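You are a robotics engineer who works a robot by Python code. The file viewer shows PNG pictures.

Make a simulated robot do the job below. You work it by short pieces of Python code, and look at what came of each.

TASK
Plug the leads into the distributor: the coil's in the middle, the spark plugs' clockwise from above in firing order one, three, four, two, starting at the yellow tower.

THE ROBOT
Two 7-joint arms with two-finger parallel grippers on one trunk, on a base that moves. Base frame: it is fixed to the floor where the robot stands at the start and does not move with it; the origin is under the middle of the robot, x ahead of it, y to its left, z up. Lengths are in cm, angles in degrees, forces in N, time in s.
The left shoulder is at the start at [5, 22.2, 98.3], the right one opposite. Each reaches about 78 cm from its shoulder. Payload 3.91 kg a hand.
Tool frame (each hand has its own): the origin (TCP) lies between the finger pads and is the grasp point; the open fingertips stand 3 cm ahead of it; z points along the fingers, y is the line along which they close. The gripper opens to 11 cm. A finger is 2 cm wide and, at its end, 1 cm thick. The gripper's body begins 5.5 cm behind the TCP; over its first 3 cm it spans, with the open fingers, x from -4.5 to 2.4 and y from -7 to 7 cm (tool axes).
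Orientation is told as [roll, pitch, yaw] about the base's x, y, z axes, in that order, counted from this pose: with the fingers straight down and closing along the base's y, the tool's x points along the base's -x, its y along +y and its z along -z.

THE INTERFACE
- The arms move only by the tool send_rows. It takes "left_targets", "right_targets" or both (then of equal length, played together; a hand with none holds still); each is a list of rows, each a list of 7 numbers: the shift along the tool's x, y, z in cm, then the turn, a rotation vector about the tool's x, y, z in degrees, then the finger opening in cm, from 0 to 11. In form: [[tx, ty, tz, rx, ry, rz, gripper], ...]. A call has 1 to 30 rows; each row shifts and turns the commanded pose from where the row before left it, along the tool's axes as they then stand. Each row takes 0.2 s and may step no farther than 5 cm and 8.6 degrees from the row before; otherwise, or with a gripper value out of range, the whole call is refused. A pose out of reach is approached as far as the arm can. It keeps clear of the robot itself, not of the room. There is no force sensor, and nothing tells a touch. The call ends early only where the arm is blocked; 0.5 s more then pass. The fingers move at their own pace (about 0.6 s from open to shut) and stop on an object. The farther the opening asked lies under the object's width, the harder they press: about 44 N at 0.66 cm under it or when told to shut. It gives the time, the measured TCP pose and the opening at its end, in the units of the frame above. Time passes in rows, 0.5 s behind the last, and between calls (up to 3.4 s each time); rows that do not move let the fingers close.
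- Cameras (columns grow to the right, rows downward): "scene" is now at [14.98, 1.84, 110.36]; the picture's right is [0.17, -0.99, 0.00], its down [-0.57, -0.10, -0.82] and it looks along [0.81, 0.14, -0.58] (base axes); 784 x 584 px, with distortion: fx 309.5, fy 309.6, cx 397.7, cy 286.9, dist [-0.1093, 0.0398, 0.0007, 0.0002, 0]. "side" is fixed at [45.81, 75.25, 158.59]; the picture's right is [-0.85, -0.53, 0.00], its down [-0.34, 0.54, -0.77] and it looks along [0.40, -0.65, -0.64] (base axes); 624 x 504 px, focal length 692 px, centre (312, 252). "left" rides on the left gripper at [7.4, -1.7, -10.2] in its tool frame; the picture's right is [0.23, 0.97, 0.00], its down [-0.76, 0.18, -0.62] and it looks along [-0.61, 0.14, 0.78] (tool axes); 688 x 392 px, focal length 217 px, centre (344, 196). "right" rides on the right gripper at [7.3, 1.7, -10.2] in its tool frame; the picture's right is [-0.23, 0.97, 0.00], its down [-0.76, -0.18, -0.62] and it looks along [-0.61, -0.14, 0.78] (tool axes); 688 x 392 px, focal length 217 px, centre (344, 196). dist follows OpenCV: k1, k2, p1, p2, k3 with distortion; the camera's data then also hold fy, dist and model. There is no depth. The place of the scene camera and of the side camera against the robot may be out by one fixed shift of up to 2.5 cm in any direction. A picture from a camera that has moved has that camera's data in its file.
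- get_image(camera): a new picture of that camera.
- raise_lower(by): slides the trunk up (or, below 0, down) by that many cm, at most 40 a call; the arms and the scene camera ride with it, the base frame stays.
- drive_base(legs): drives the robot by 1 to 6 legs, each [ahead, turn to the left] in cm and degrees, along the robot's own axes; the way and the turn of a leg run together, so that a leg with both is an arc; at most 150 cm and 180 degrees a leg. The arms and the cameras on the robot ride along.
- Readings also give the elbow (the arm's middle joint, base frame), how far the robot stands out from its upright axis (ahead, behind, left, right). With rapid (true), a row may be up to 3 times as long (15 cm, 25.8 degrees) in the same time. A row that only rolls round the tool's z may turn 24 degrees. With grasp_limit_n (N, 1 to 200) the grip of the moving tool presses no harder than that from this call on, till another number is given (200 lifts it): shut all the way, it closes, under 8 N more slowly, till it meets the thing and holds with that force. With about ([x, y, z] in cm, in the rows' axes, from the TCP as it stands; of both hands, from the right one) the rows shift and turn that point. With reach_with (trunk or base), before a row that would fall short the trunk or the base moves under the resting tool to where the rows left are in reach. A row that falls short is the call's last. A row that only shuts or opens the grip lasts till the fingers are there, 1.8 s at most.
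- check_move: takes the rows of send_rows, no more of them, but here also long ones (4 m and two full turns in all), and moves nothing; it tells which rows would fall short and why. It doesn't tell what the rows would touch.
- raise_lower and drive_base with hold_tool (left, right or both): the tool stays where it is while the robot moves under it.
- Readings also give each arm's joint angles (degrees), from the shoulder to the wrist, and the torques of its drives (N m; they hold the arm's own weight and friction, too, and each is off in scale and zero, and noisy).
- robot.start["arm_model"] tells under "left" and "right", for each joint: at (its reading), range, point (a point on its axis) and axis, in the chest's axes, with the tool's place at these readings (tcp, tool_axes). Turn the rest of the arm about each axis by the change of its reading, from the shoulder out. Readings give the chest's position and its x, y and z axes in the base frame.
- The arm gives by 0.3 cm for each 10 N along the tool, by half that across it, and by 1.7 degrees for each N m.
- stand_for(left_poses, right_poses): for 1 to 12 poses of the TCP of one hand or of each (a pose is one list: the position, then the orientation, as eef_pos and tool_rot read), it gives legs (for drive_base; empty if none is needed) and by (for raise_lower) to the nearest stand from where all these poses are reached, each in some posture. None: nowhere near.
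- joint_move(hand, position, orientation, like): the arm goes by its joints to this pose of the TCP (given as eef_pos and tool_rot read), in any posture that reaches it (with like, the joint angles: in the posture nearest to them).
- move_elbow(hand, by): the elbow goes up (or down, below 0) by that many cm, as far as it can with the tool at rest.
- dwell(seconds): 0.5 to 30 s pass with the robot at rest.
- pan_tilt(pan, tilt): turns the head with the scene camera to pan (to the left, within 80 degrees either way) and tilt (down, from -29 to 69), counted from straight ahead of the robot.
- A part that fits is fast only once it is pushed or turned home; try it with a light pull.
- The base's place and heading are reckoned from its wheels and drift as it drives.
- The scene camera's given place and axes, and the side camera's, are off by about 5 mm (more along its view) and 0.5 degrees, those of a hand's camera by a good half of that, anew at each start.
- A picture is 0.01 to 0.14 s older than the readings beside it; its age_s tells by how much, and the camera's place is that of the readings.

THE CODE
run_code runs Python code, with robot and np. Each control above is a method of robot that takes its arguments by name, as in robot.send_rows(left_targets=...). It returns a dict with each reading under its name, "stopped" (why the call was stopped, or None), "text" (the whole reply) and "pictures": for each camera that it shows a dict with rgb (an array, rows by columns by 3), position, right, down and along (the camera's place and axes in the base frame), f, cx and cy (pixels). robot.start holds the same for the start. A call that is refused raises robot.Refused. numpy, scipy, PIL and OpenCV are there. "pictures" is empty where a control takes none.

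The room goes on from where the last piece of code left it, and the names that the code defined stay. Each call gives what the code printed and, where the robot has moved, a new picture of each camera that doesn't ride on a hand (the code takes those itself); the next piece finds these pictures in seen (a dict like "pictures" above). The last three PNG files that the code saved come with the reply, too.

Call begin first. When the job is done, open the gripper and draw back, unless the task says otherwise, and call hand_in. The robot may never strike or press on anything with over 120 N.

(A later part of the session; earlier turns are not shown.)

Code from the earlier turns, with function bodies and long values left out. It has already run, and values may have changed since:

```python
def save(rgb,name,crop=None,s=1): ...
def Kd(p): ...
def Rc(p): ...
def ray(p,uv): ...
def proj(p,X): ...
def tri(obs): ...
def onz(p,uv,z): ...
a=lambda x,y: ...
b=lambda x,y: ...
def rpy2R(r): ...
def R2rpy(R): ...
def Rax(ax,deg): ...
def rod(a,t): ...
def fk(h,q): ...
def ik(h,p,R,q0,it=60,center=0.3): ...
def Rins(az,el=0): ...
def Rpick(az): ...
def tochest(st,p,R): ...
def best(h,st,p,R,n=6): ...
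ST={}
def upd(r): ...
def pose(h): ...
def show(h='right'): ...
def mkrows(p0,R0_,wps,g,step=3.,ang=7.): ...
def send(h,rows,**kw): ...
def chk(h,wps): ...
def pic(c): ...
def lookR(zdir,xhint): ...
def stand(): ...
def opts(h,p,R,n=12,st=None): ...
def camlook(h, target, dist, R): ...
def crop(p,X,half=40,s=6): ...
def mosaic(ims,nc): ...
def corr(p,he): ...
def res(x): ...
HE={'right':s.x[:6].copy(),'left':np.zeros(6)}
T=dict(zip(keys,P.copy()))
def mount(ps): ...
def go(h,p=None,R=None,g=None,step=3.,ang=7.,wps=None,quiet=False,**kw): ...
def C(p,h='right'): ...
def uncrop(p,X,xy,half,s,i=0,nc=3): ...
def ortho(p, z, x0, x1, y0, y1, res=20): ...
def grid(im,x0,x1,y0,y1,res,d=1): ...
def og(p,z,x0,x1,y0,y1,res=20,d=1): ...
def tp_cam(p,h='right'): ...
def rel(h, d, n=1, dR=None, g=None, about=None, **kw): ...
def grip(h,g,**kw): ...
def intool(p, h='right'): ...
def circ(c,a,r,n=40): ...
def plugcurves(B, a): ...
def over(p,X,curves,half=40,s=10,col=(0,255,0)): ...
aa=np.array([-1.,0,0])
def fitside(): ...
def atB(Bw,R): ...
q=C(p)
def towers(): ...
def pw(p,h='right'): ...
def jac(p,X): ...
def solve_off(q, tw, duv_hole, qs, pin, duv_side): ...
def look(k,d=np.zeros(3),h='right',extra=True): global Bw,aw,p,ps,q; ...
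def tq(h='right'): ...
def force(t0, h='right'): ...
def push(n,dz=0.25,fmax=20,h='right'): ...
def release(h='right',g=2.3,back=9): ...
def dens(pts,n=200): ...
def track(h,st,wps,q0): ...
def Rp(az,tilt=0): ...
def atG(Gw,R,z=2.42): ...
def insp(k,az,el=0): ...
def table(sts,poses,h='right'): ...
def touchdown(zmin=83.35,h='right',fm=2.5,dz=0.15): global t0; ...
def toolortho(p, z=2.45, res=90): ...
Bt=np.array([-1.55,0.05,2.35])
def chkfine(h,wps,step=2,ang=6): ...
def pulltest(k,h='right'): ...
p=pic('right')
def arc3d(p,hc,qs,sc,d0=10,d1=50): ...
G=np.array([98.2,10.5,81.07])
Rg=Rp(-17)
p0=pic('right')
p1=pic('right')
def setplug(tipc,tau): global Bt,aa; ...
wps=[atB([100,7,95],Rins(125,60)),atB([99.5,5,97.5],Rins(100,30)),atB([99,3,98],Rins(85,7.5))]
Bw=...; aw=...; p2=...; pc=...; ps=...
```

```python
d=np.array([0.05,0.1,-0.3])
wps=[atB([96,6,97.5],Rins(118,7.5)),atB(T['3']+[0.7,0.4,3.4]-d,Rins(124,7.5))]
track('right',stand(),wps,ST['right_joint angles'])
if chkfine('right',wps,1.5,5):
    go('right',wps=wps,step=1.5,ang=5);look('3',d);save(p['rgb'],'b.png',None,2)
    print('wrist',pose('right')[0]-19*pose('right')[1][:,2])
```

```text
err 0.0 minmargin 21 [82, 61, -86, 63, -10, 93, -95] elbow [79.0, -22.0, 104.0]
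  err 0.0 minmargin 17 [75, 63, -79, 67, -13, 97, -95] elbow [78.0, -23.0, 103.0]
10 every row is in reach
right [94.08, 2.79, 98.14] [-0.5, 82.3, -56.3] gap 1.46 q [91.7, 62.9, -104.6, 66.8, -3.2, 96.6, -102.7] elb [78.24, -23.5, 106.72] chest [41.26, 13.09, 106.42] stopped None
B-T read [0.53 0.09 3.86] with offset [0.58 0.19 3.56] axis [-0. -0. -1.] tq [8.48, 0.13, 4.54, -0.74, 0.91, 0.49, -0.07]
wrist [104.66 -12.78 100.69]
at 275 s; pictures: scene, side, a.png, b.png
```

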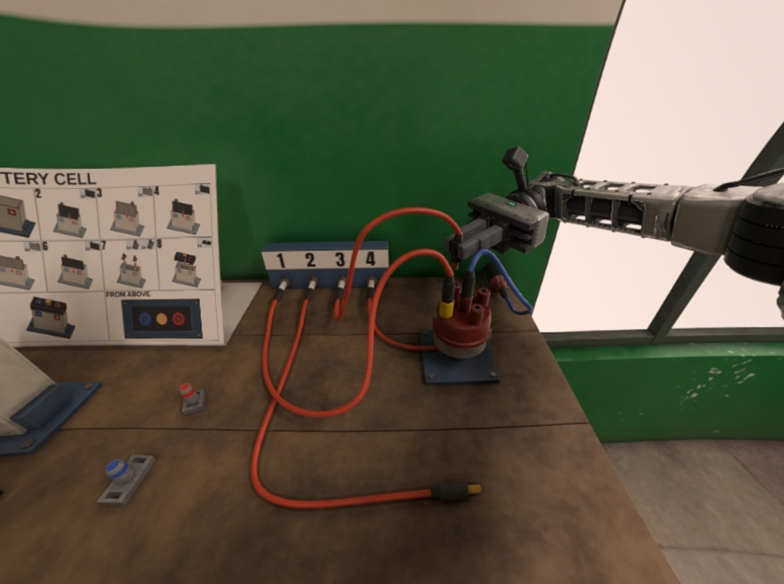

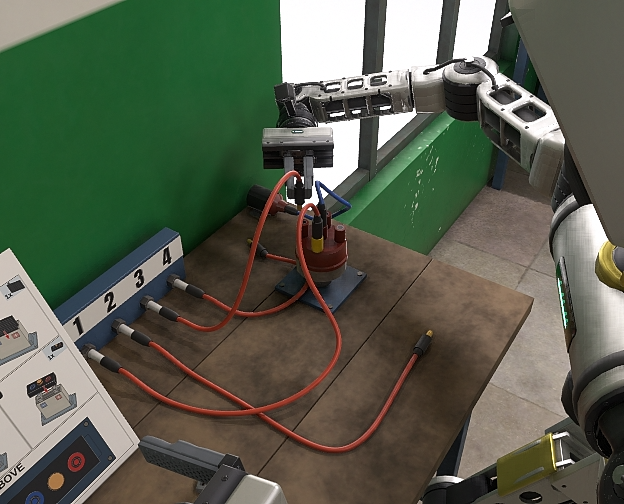

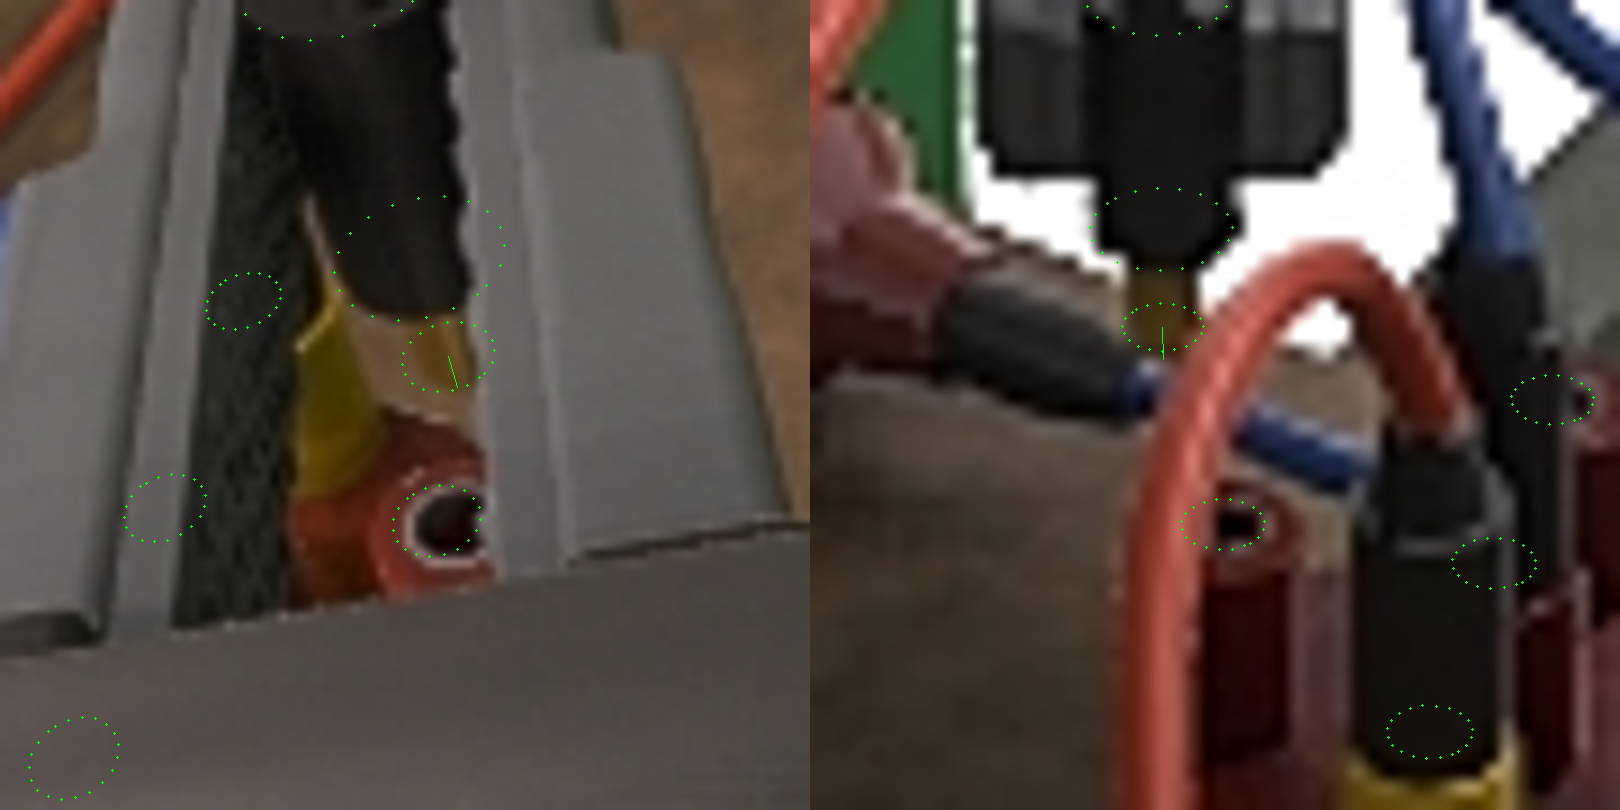

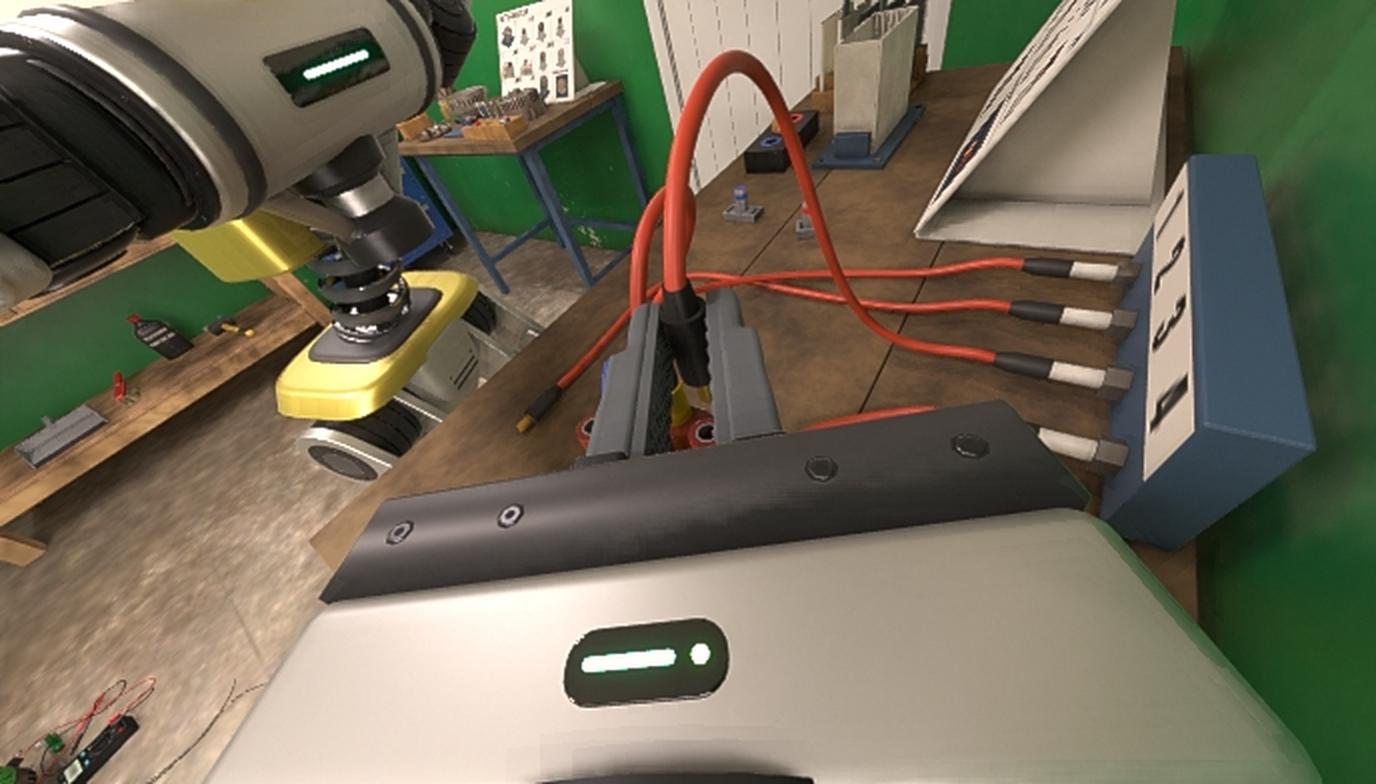

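```python
dd=solve_off(q,T['3']-d,(11/9,3/9),corr(ps,HE['side']),Bw+d+1.2*aw,(0,-2/15));d=d+dd
mv=T['3']+[0,0,2.05]-(Bw+d);print(mv)
rel('right',mv*[0.6,0.6,0.5],2);rel('right',mv*[0.4,0.4,0.5],2);show()
look('3',d)
```

```text
offset [-0.07 -0.03  0.05] res [-0.27  0.04  0.48 -0.07]
[-0.51 -0.16 -1.55]
right [93.39, 2.69, 96.79] [-0.9, 82.4, -56.5] gap 1.46 q [89.7, 63.5, -104.7, 68.0, -3.6, 95.7, -104.7] elb [78.28, -23.29, 105.71] chest [41.26, 13.09, 106.42] stopped None
B-T read [0.1  0.01 2.28] with offset [0.09 0.08 2.03] axis [-0. -0. -1.] tq [7.87, 1.36, 4.15, -0.61, 0.76, 0.43, -0.08]
at 281 s; pictures: scene, side, a.png
```

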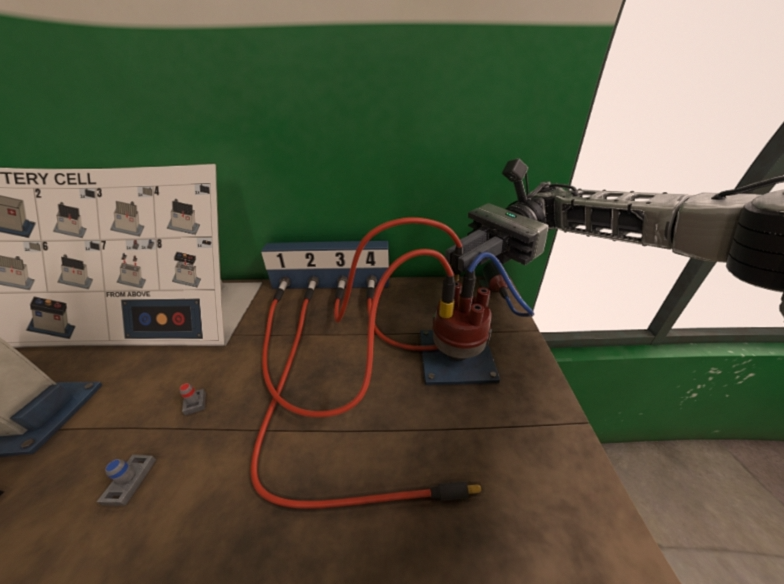

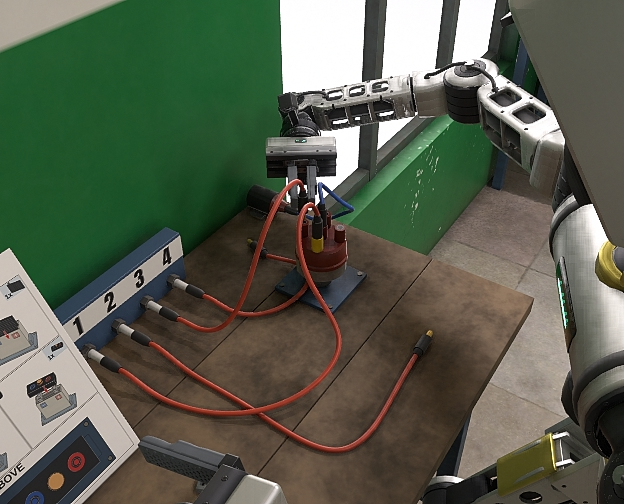

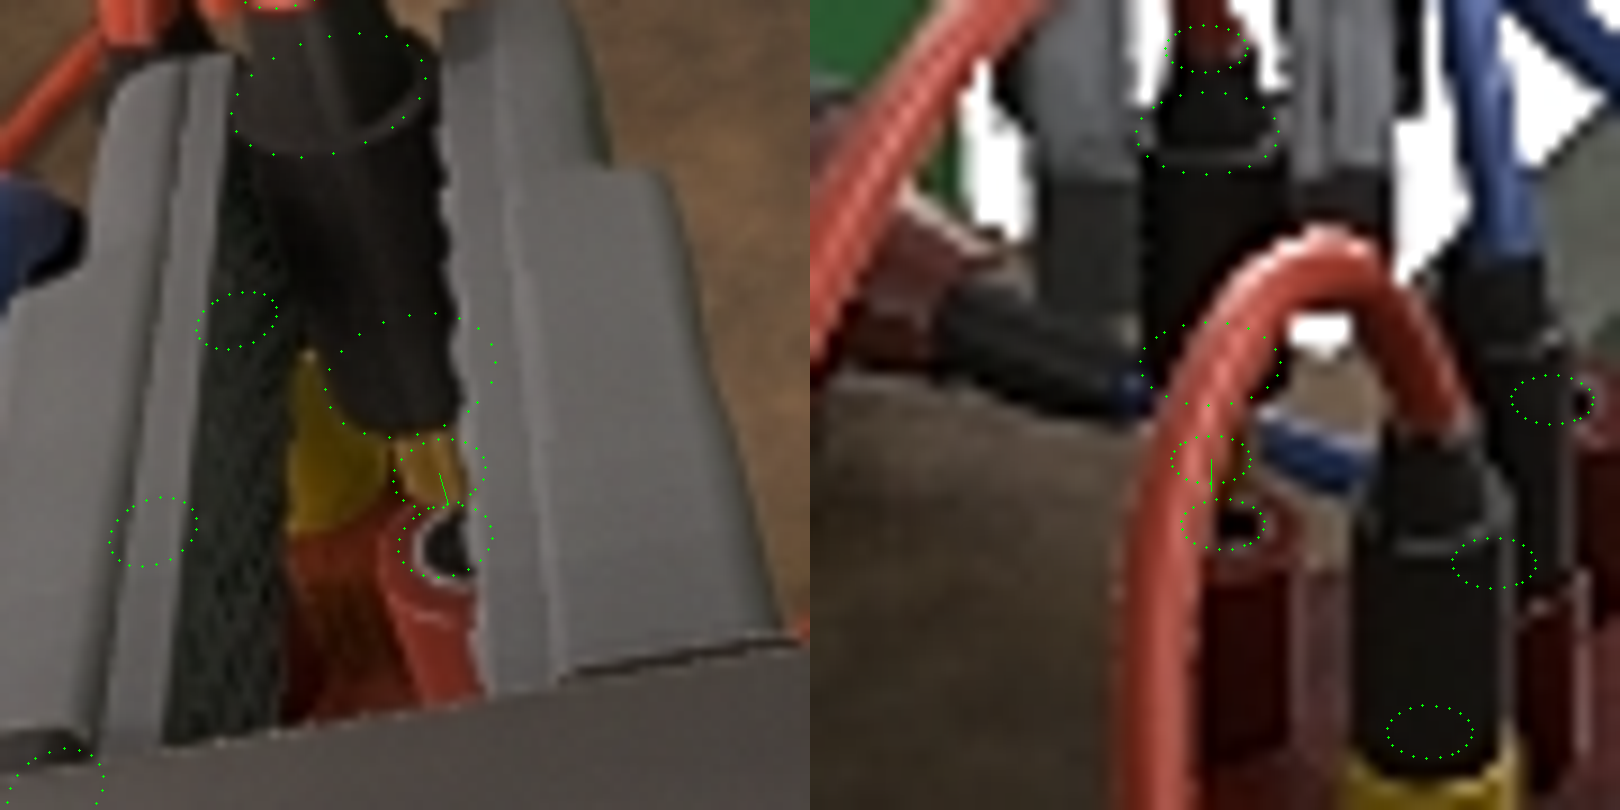

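```python
dd=solve_off(q,T['3']-d,(14/9,2/9),corr(ps,HE['side']),Bw+d+1.2*aw,(6/15,-4/15));d=d+dd
mv=T['3']+[0,0,1.8]-(Bw+d);print(mv)
rel('right',mv,2);t0=tq();z0=pose('right')[0]
push(3,0.28,6)
look('3',d)
```

```text
offset [-0.09 -0.06  0.06] res [-0.15  0.02  0.28 -0.03]
[ 0.   -0.03 -0.29]
0 [-0.25  0.1  -0.03] F [-0.01  0.95  0.14] 1.46
1 [-0.18 -0.02 -0.33] F [ 0.41 -0.16  2.38] 1.46
2 [-0.04 -0.15 -0.59] F [ 1.64 -0.3   0.77] 1.46
B-T read [ 0.23 -0.13  1.13] with offset [ 0.13 -0.11  0.93] axis [ 0.  0. -1.] tq [7.82, 0.3, 3.72, -0.02, 0.44, 0.48, -0.01]
at 287 s; pictures: scene, side, a.png
```

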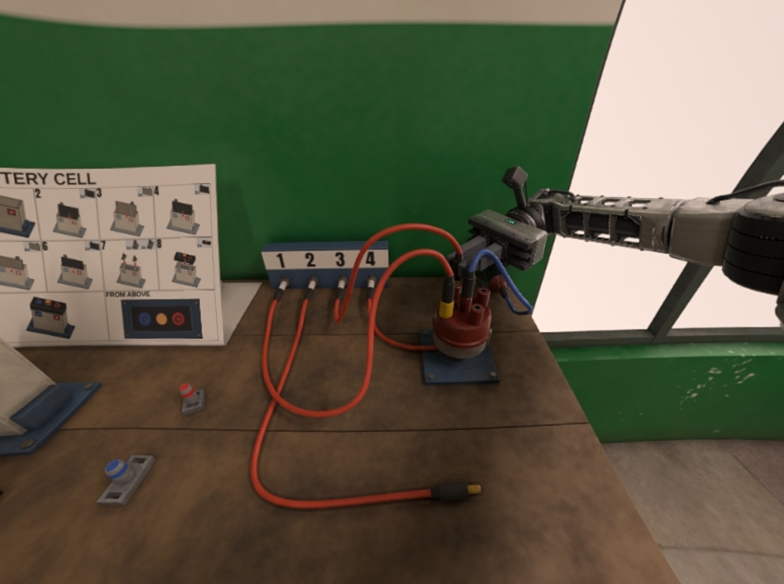

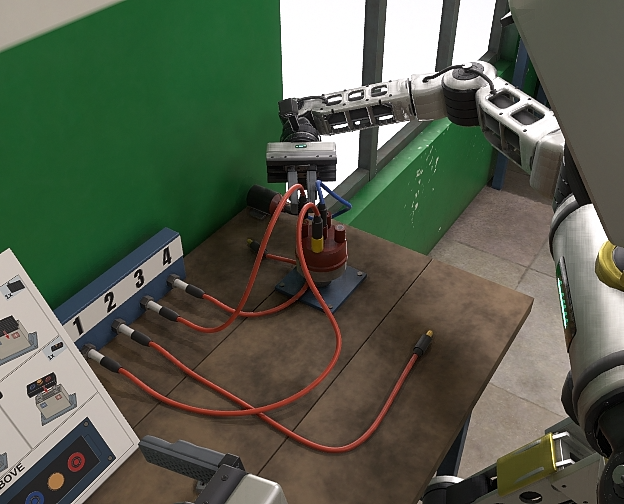

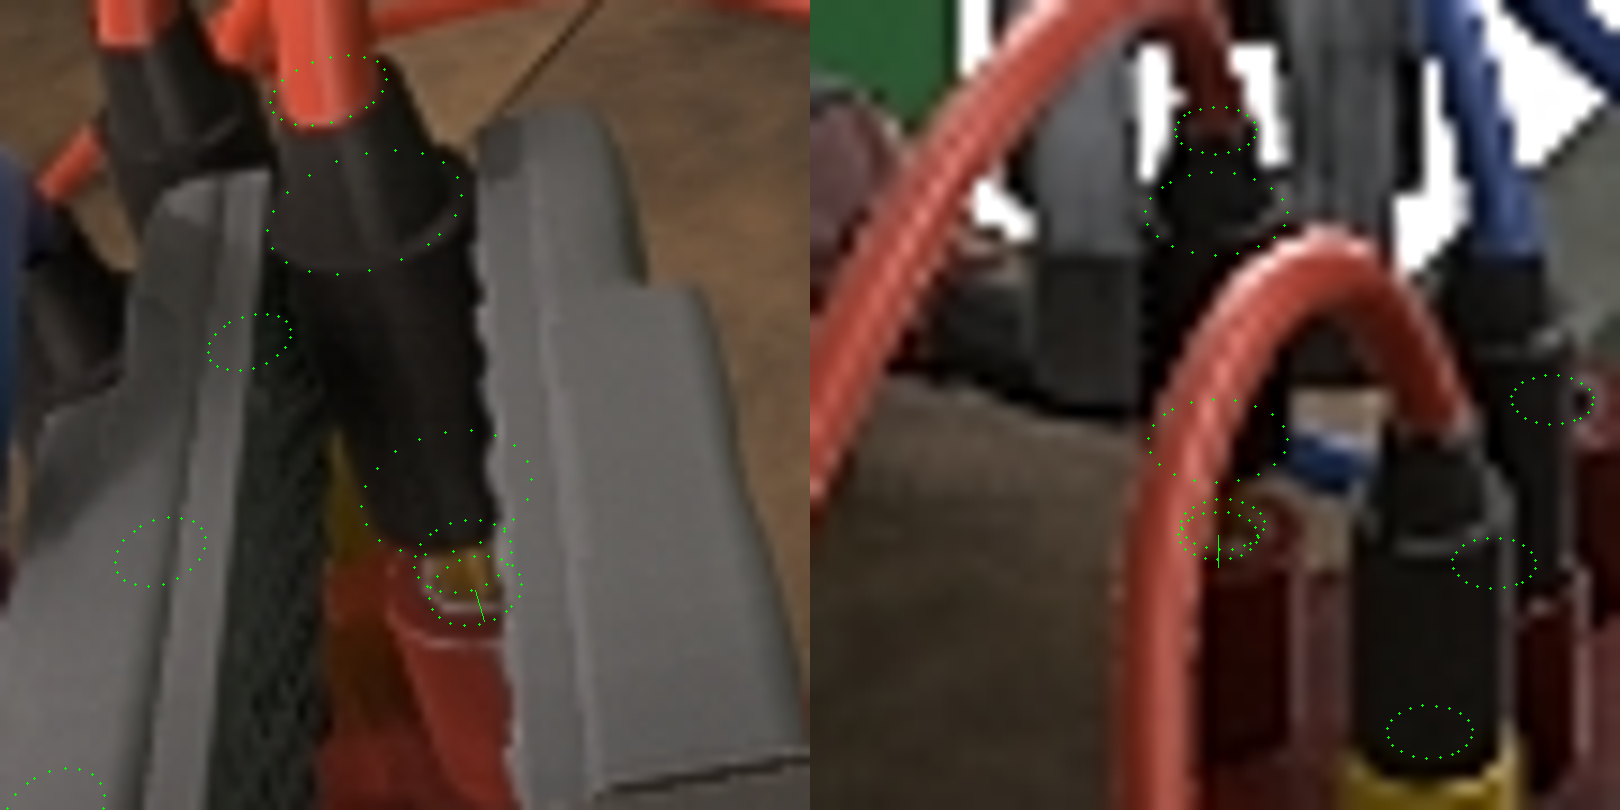

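```python
push(14,0.25,16)
look('3',d)
```

```text
0 [-0.05 -0.08 -1.04] F [ 1.9  -1.91  1.82] 1.46
1 [-0.01 -0.08 -1.  ] F [ 0.61 -2.55  3.39] 1.46
2 [-0.13 -0.11 -1.28] F [ 1.68 -1.74  4.31] 1.46
3 [ 0.01 -0.16 -1.25] F [ 1.42 -2.99  7.12] 1.46
4 [-0.13 -0.29 -1.58] F [ 1.56 -3.04  6.9 ] 1.46
5 [-0.04 -0.21 -1.85] F [ 1.38 -3.39  8.76] 1.46
6 [-0.04 -0.21 -1.85] F [ 1.16 -4.06 11.51] 1.46
7 [-0.03 -0.23 -1.86] F [-0.11 -5.77 16.3 ] 1.46
B-T read [ 0.17 -0.03 -0.03] with offset [ 0.06 -0.01 -0.22] axis [ 0.    0.02 -1.  ] tq [1.9, -1.73, -0.15, -0.23, -2.32, -1.31, -0.19]
at 291 s; pictures: scene, side, a.png
```

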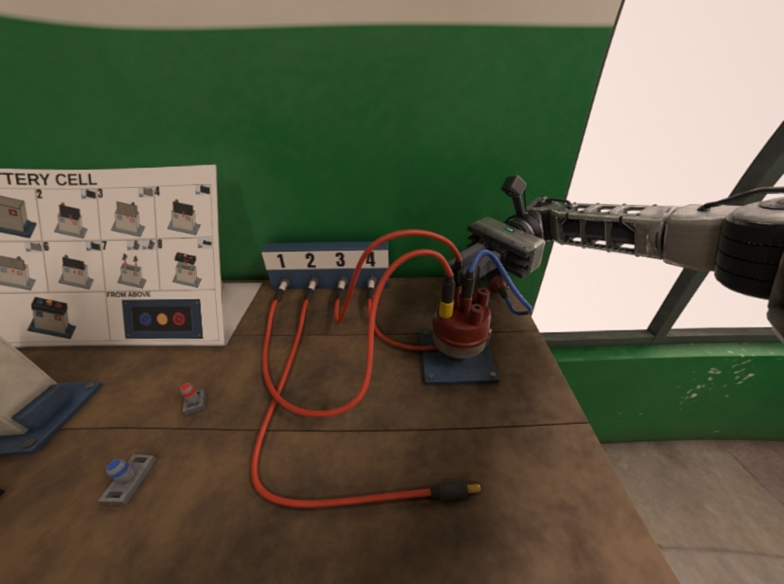

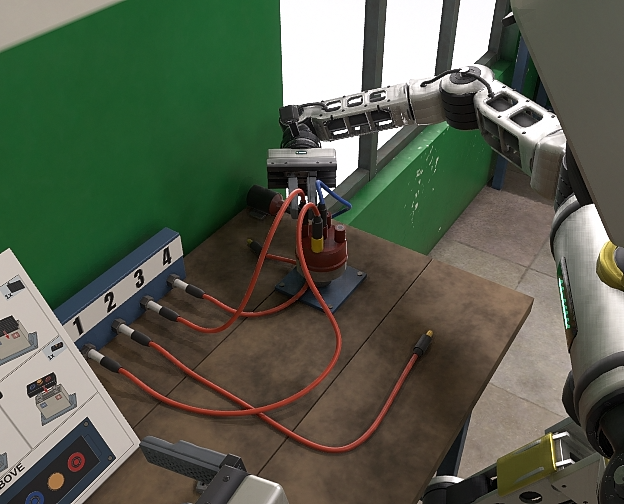

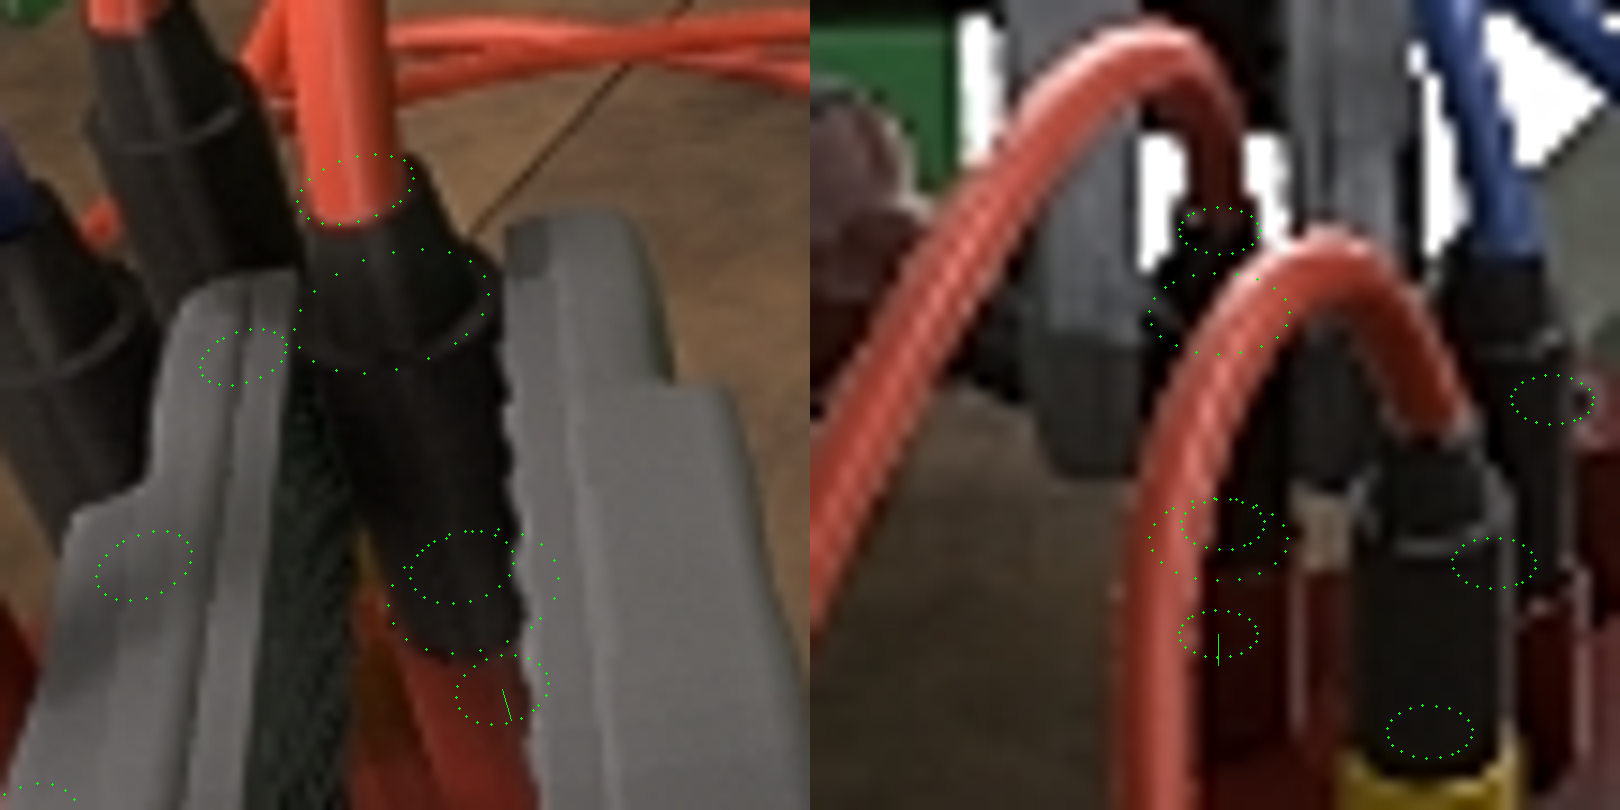

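```python
pulltest('3')
rel('right',[0,0,-0.9],3);print('press',force(t0));rel('right',[0,0,0.45],2);print('eased',force(t0))
grip('right',1.95);zt=pose('right')[1][:,2]
rel('right',-2.2*zt,4);show()
p=pic('right');save(p['rgb'],'a.png',(240,60,460,240),5)
wps=[([97.5,1,98],Rins(112,15)),([99,0,103],Rins(105,35))]
if chkfine('right',wps,1.5,5): go('right',wps=wps,step=1.5,ang=5)
p=pic('right');save(p['rgb'],'c.png',None,2)
```

```text
up 0 [-0.03 -0.22 -1.86] [ 0.94 -2.26 11.6 ]
up 1 [-0.03 -0.21 -1.86] [ 2.19 -1.84  8.95]
up 2 [-0.04 -0.2  -1.85] [ 1.44 -0.04  6.11]
up 3 [-0.04 -0.19 -1.84] [2.09 0.62 3.08]
up 4 [-0.04 -0.18 -1.84] [ 2.2   1.69 -0.04]
up 5 [-0.04 -0.16 -1.83] [ 2.3   2.02 -3.88]
[-0.03 -0.2  -0.13]
press [ 0.59 -5.07 11.55]
eased [ 1.63 -1.24  2.27]
right [94.6, 0.73, 94.48] [1.1, 82.5, -54.9] gap 1.92 q [87.0, 61.4, -106.1, 60.7, -3.0, 100.4, -109.0] elb [78.77, -22.79, 105.08] chest [41.16, 13.0, 106.48] stopped None
9 every row is in reach
right [99.27, 0.21, 102.93] [-0.6, 55.2, -75.2] gap 1.92 q [114.9, 65.8, -111.7, 69.1, -26.7, 85.4, -80.7] elb [76.62, -25.08, 111.11] chest [41.22, 13.13, 106.03] stopped None
at 299 s; pictures: scene, side, b.png, a.png, c.png
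```

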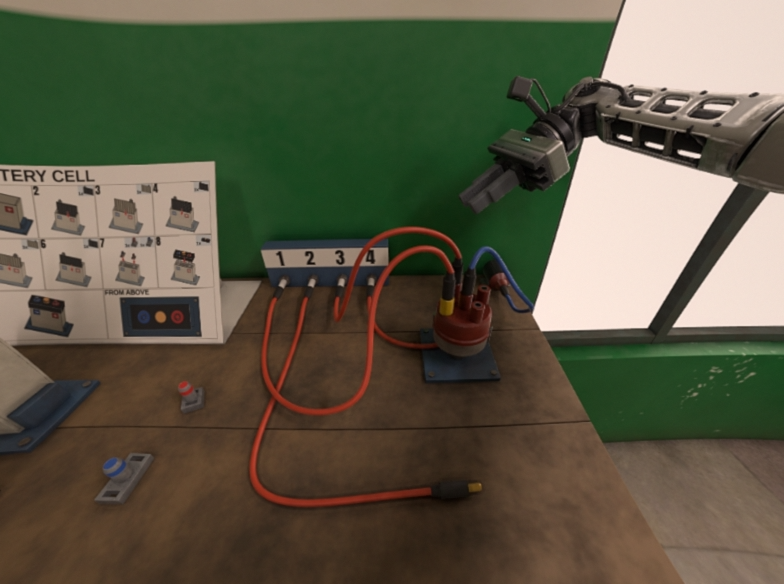

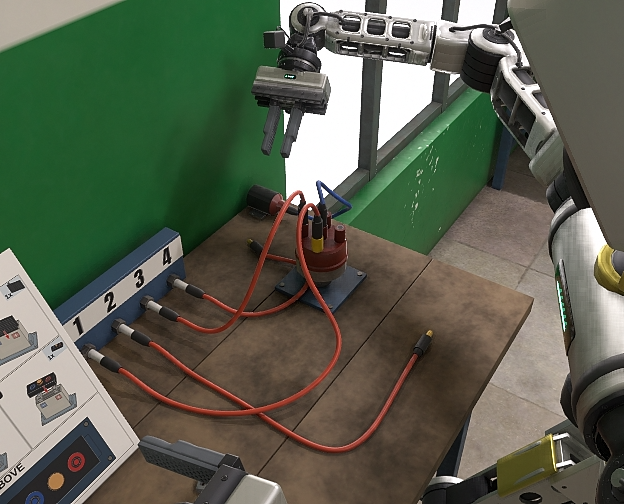

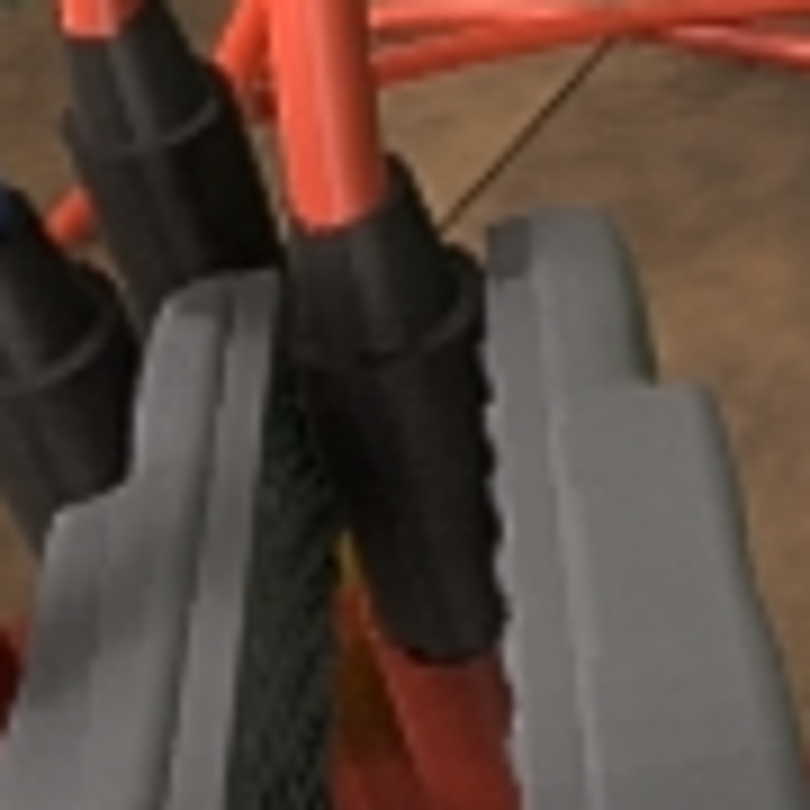

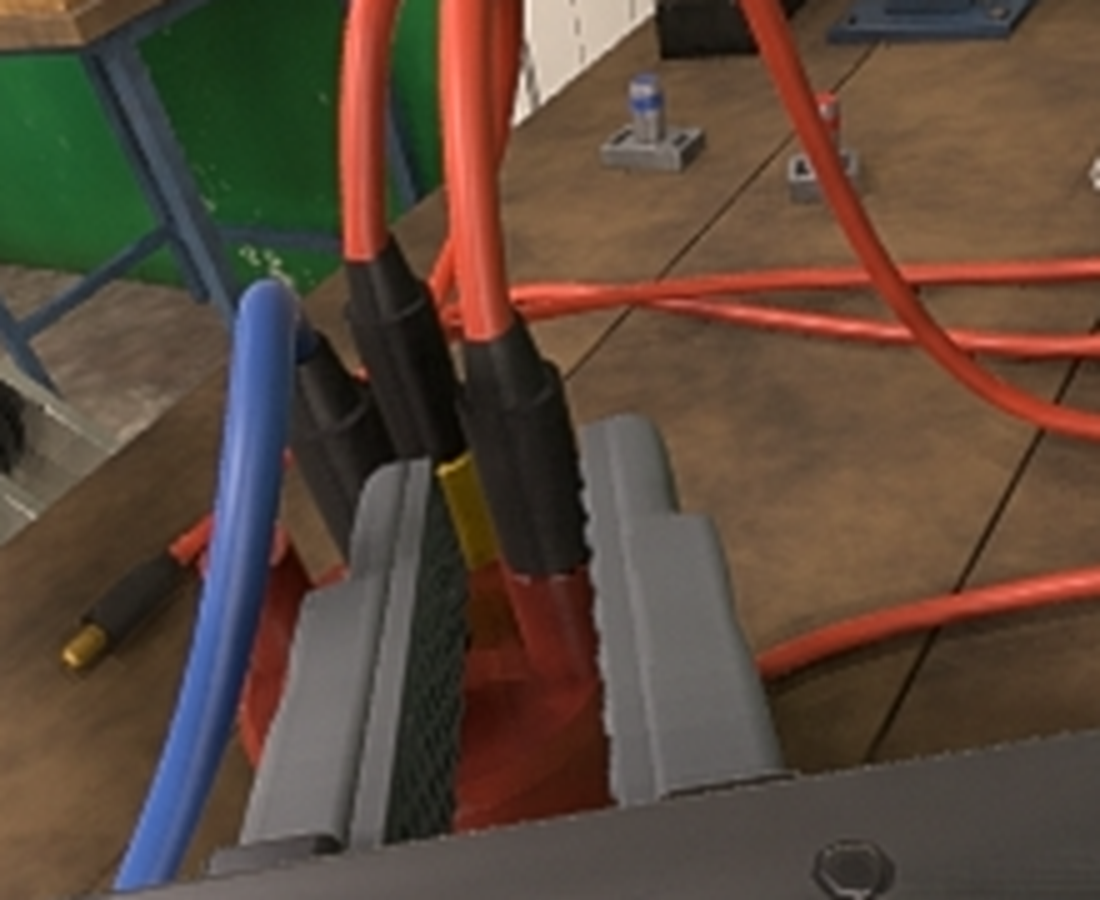

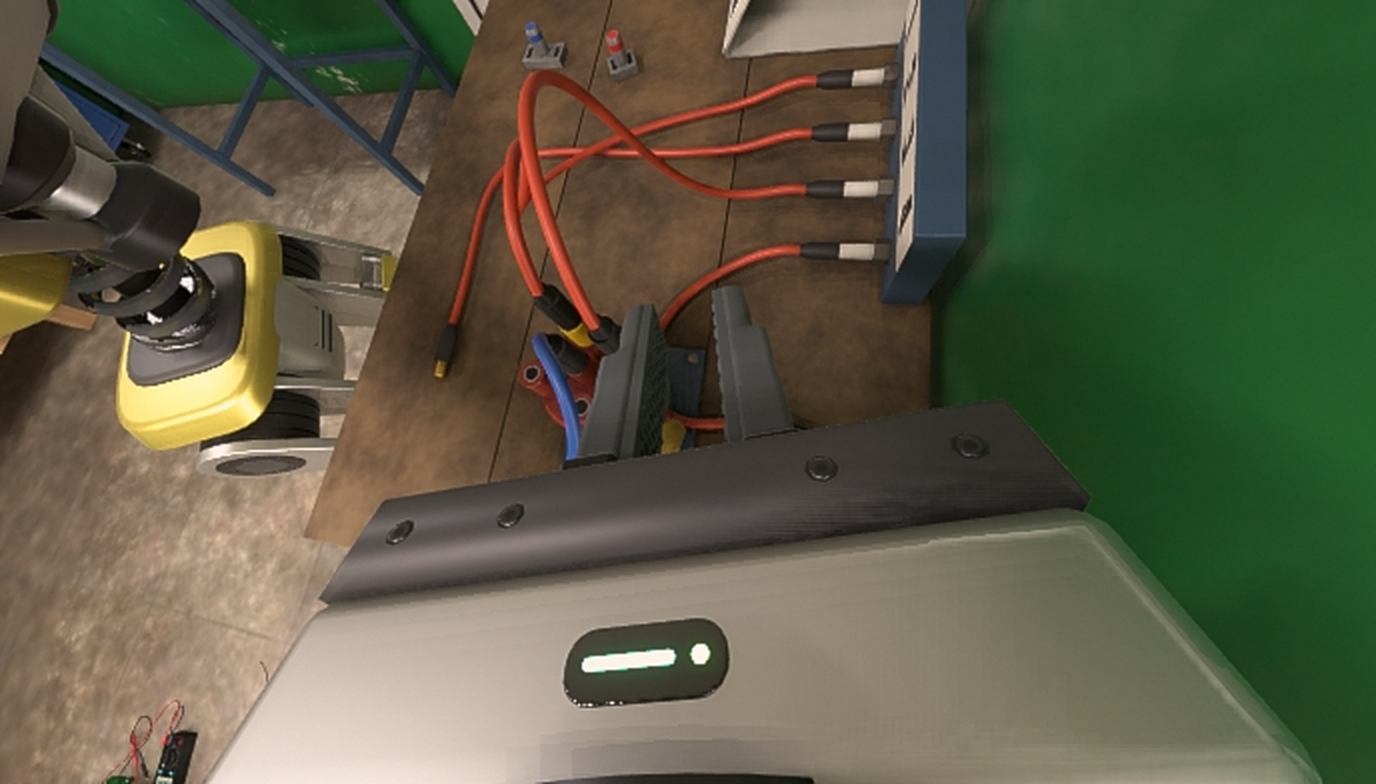

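```python
G=np.array([103,2.4,81.07]);Rg=Rp(-38)
wps=[([101,2,103],Rins(120,70)),atG(G+[0,0,18],Rg),atG(G+[0,0,11],Rg)]
if chkfine('right',wps,2,6):
    go('right',wps=wps,g=4,step=2,ang=6);pa=pic('right')
    go('right',*atG(G+[0,0,4],Rg),step=1.5);pb=pic('right')
    save(np.hstack([og(C(x),81.05,98,108,-2,7,70) for x in (pa,pb)]),'a.png');save(pa['rgb'],'b.png',None,2)
```

```text
16 every row is in reach
right [102.8, 2.11, 94.51] [0.1, -0.4, -38.3] gap 4.04 q [117.0, 45.2, -121.9, 72.4, -68.8, 84.7, -98.3] elb [80.67, -16.34, 115.51] chest [41.11, 13.04, 106.35] stopped None
right [103.22, 2.74, 87.57] [-0.3, 0.1, -38.1] gap 4.04 q [109.0, 45.1, -122.3, 72.8, -71.3, 77.0, -97.6] elb [81.61, -15.66, 112.83] chest [41.11, 13.03, 106.35] stopped None
at 304 s; pictures: scene, side, a.png, b.png
```

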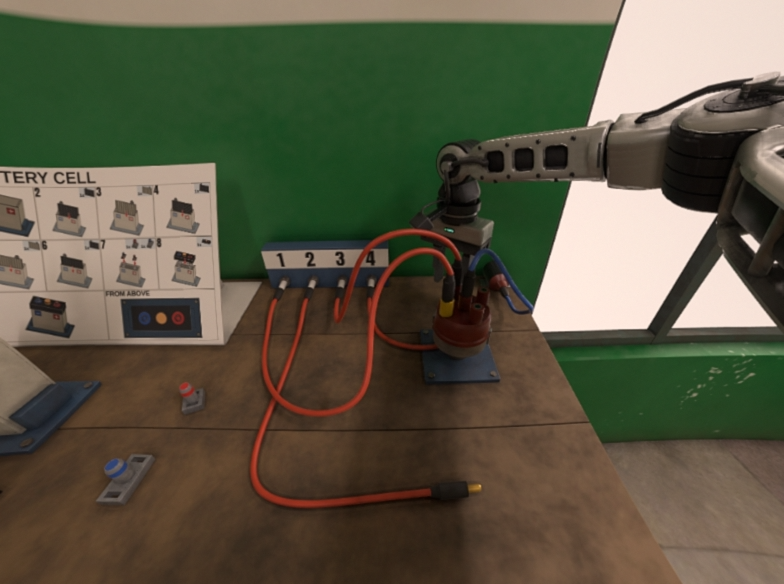

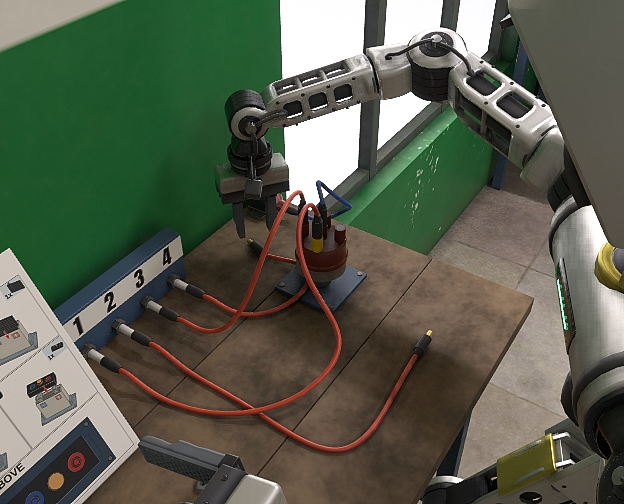

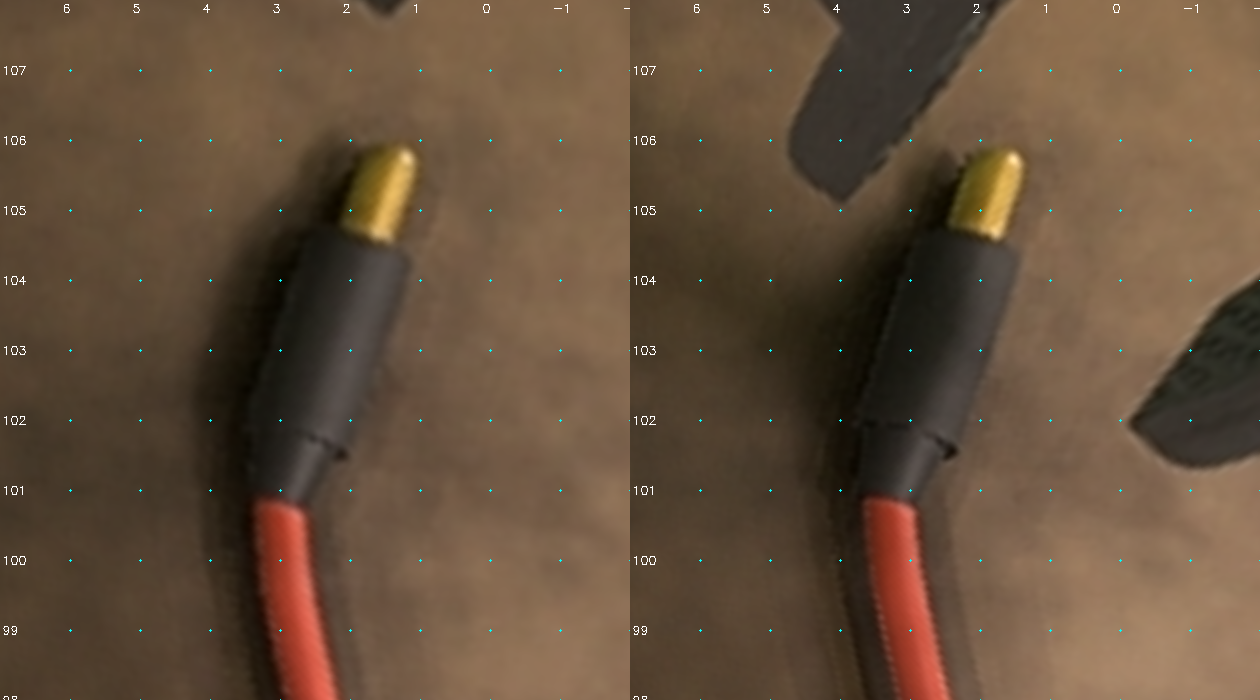

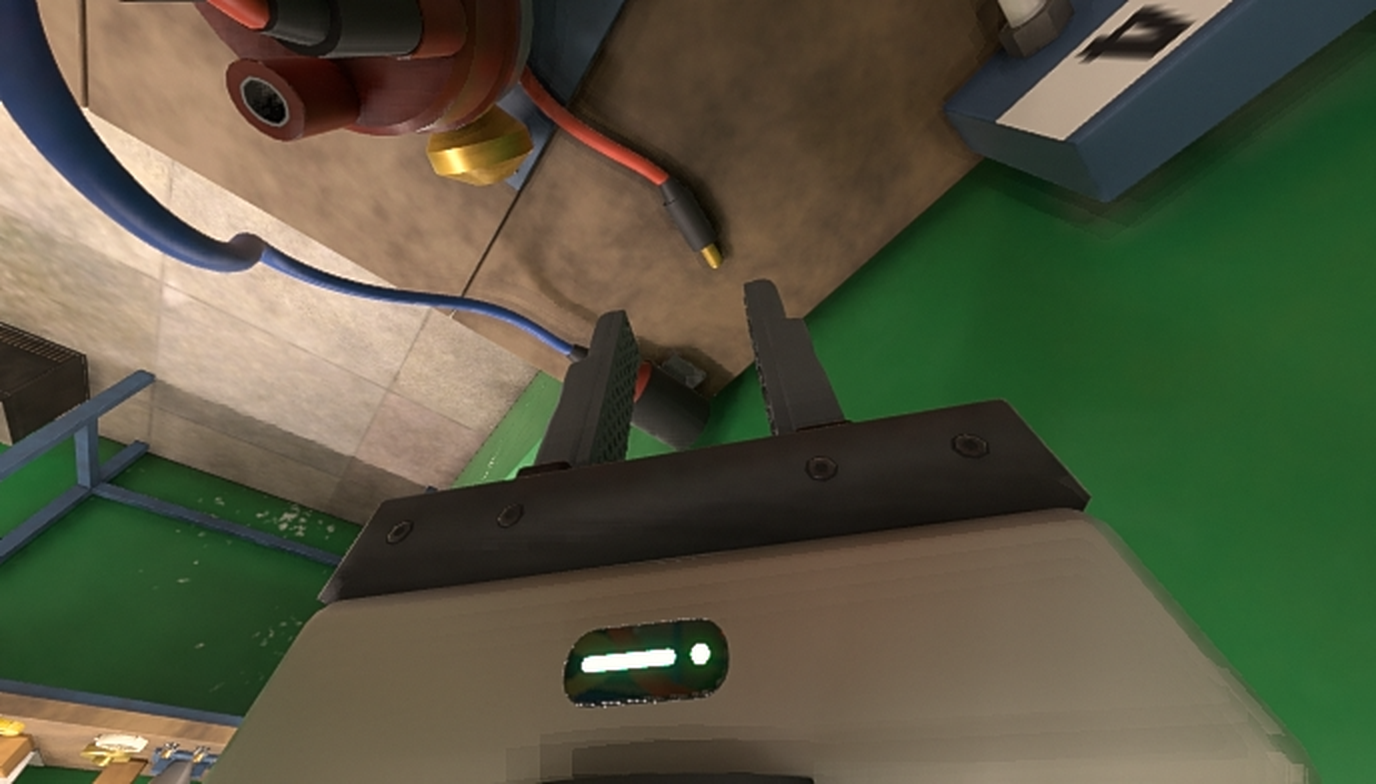

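```python
setplug([-2.85,0.05,2.55],4)
def path4(): return [atB([103,3,90],Rins(150,90)),atB([101,3,95],Rins(95,85)),atB([96.5,3.5,100],Rins(55,78)),atB([89.5,-0.5,99.8],Rins(47,70)),atB([88.4,-1.1,96.5],Rins(47,45)),atB([89.6,0.1,94.8],Rins(47,17)),atB(T['4']+[0,0,2.3],Rins(47,4)),atB(T['4'],Rins(47,4))]
for st in [(41.2,13,9,106.4),(35,10.5,22,106.4),(41.2,13,16,106.4),(41.2,13,9,113)]:
    print(st);q_,e,mg,P=ik('right',*tochest(st,*atG([103,2.5,81],Rp(-25))),ST['right_joint angles'],14);print(q_,e)
    track('right',st,path4(),q_)
```

```text
(41.2, 13, 9, 106.4)
[  95.96   20.69 -114.57   50.96  -71.09   76.46 -119.22] 3.263744751412988e-14
  err 0.0 minmargin 24 [100, 23, -100, 56, -79, 90, -109] elbow [79.0, -14.0, 111.0]
  err 0.0 minmargin 22 [105, 24, -100, 57, -73, 92, -54] elbow [78.0, -14.0, 113.0]
  err 0.0 minmargin 23 [113, 35, -98, 76, -72, 87, -4] elbow [75.0, -20.0, 116.0]
  err 0.0 minmargin 28 [114, 55, -93, 105, -77, 83, 14] elbow [70.0, -28.0, 114.0]
  err 0.0 minmargin 17 [98, 76, -85, 126, -92, 56, 15] elbow [63.0, -35.0, 108.0]
  err 0.0 minmargin 11 [74, 87, -82, 132, -130, 14, 35] elbow [58.0, -37.0, 106.0]
  err 0.0 minmargin 0 [2, 72, -13, 130, -140, 8, 29] elbow [56.0, -36.0, 97.0]
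  err 0.0 minmargin 14 [-4, 63, -8, 128, -115, 11, -4] elbow [55.0, -34.0, 93.0]
(35, 10.5, 22, 106.4)
[  94.65   29.48 -115.67   41.23  -69.39   78.01 -124.36] 1.811713051567544e-14
  err 0.0 minmargin 23 [99, 33, -100, 48, -81, 92, -113] elbow [77.0, -12.0, 110.0]
  err 0.0 minmargin 20 [104, 34, -99, 48, -76, 95, -58] elbow [77.0, -13.0, 112.0]
  err 0.0 minmargin 20 [112, 45, -98, 71, -76, 91, -6] elbow [75.0, -18.0, 115.0]
  err 0.0 minmargin 24 [113, 65, -92, 101, -81, 87, 12] elbow [70.0, -28.0, 112.0]
  err 0.0 minmargin 21 [98, 87, -84, 123, -92, 57, 14] elbow [62.0, -34.0, 107.0]
  err 0.0 minmargin 15 [84, 97, -92, 129, -130, 12, 37] elbow [58.0, -36.0, 107.0]
  err 7.1 minmargin 0 [145, 107, -147, 127, -164, 5, 56] elbow [56.0, -36.0, 99.0]
  err 10.9 minmargin 0 [147, 111, -147, 127, -159, 4, 46] elbow [55.0, -36.0, 97.0]
(41.2, 13, 16, 106.4)
[  99.13   33.98 -116.77   63.52  -73.05   74.43 -113.59] 4.398089947588759e-15
  err 0.0 minmargin 24 [102, 37, -101, 68, -80, 90, -104] elbow [80.0, -16.0, 111.0]
  err 0.0 minmargin 22 [107, 38, -100, 68, -74, 92, -49] elbow [80.0, -16.0, 113.0]
  err 0.0 minmargin 23 [114, 46, -98, 85, -74, 89, 0] elbow [77.0, -21.0, 115.0]
  err 0.0 minmargin 26 [115, 66, -91, 111, -78, 86, 17] elbow [72.0, -29.0, 112.0]
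  err 0.0 minmargin 12 [99, 88, -84, 131, -91, 57, 15] elbow [63.0, -35.0, 107.0]
  err 0.0 minmargin 6 [86, 100, -95, 137, -129, 12, 34] elbow [57.0, -36.0, 106.0]
  err 4.5 minmargin 0 [140, 109, -147, 135, -150, 5, 39] elbow [56.0, -36.0, 99.0]
  err 8.5 minmargin 0 [141, 112, -147, 134, -149, 3, 34] elbow [55.0, -35.0, 97.0]
(41.2, 13, 9, 113)
[  88.55   18.33 -115.55   46.05  -72.29   70.6  -121.03] 2.0126365230415387e-14
  err 0.0 minmargin 30 [93, 24, -99, 57, -83, 84, -108] elbow [79.0, -14.0, 114.0]
  err 0.0 minmargin 27 [97, 26, -97, 60, -79, 87, -53] elbow [78.0, -15.0, 116.0]
  err 0.0 minmargin 28 [104, 37, -95, 82, -79, 82, -2] elbow [76.0, -21.0, 119.0]
  err 0.0 minmargin 33 [103, 57, -91, 110, -85, 77, 16] elbow [71.0, -29.0, 117.0]
  err 0.0 minmargin 16 [85, 77, -85, 128, -103, 47, 17] elbow [62.0, -35.0, 112.0]
  err 0.0 minmargin 0 [35, 82, -56, 129, -163, 9, 57] elbow [58.0, -36.0, 109.0]
  err 0.0 minmargin 2 [-3, 66, -18, 124, -123, 1, 1] elbow [55.0, -34.0, 100.0]
  err 0.0 minmargin 20 [2, 68, -29, 121, -104, -6, -18] elbow [56.0, -35.0, 101.0]
at 304 s; pictures: none, as the robot has not moved
```

```python
def path4(az): return [atB([92.5,1.5,100],Rins(az+5,72)),atB([89.3,-0.5,99.8],Rins(az,68)),atB([88.4,-0.9,96.5],Rins(az,45)),atB([89.6,0.2,94.8],Rins(az,17)),atB(T['4']+[0,0,2.3],Rins(az,4)),atB(T['4'],Rins(az,4))]
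for st,az in [((24.4,10.3,9,106.4),55),((27,13,0,106.4),55),((27,13,0,106.4),47),((27,13,0,102),55)]:
    print(st,az);q_,e,mg,P=ik('right',*tochest(st,*path4(az)[0]),[114,45,-95,80,-77,83,10],14);print(q_,e)
    track('right',st,path4(az)[1:],q_)
```

```text
(24.4, 10.3, 9, 106.4) 55
[104.17   1.36 -93.18   2.   -72.75  92.12 -49.52] 1.1095997671033995
  err 38.7 minmargin 0 [100, -23, -95, 2, -81, 111, -107] elbow [57.0, 7.0, 111.0]
  err 59.5 minmargin 0 [104, -23, -83, 2, -69, 115, -167] elbow [56.0, 6.0, 113.0]
  err 63.9 minmargin 0 [111, -23, -77, 2, -53, 115, -172] elbow [55.0, 6.0, 116.0]
  err 66.1 minmargin 0 [115, -23, -76, 2, -42, 115, -172] elbow [54.0, 6.0, 118.0]
  err 65.0 minmargin 0 [109, -23, -78, 2, -35, 115, -172] elbow [55.0, 6.0, 116.0]
(27, 13, 0, 106.4) 55
[104.14  -5.1  -92.17   2.   -71.36  92.19 -50.57] 1.2894208618429102
  err 29.6 minmargin 0 [103, -23, -92, 2, -78, 107, -94] elbow [58.0, 4.0, 112.0]
  err 48.2 minmargin 0 [105, -23, -83, 2, -70, 115, -147] elbow [58.0, 4.0, 113.0]
  err 60.8 minmargin 0 [114, -23, -74, 2, -49, 115, -172] elbow [56.0, 4.0, 118.0]
  err 64.5 minmargin 0 [120, -23, -73, 2, -36, 115, -172] elbow [55.0, 4.0, 120.0]
  err 79.8 minmargin 0 [153, -23, -97, 2, -49, 115, -172] elbow [44.0, 4.0, 130.0]
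(27, 13, 0, 106.4) 47
[104.23  -6.24 -92.83   2.   -72.6   90.64 -43.25] 1.272390220846183
  err 30.7 minmargin 0 [103, -23, -92, 2, -79, 105, -91] elbow [58.0, 4.0, 112.0]
  err 50.6 minmargin 0 [105, -23, -83, 2, -71, 115, -148] elbow [58.0, 4.0, 113.0]
  err 62.3 minmargin 0 [115, -23, -75, 2, -53, 115, -172] elbow [56.0, 4.0, 118.0]
  err 64.8 minmargin 0 [119, -23, -75, 2, -41, 115, -172] elbow [55.0, 4.0, 120.0]
  err 58.1 minmargin 0 [103, -23, -82, 2, -38, 115, -172] elbow [58.0, 4.0, 113.0]
(27, 13, 0, 102) 55
[108.27  -4.97 -91.63   2.   -71.04  95.49 -49.52] 2.3150271493925234
  err 27.0 minmargin 0 [108, -23, -91, 2, -78, 107, -84] elbow [57.0, 4.0, 110.0]
  err 45.2 minmargin 0 [109, -23, -84, 2, -72, 115, -137] elbow [57.0, 4.0, 111.0]
  err 61.4 minmargin 0 [119, -23, -74, 2, -51, 115, -172] elbow [55.0, 4.0, 115.0]
  err 65.1 minmargin 0 [124, -23, -74, 2, -37, 115, -172] elbow [54.0, 4.0, 117.0]
  err 75.0 minmargin 0 [148, -23, -97, 2, -49, 115, -172] elbow [46.0, 4.0, 125.0]
at 304 s; pictures: none, as the robot has not moved
```

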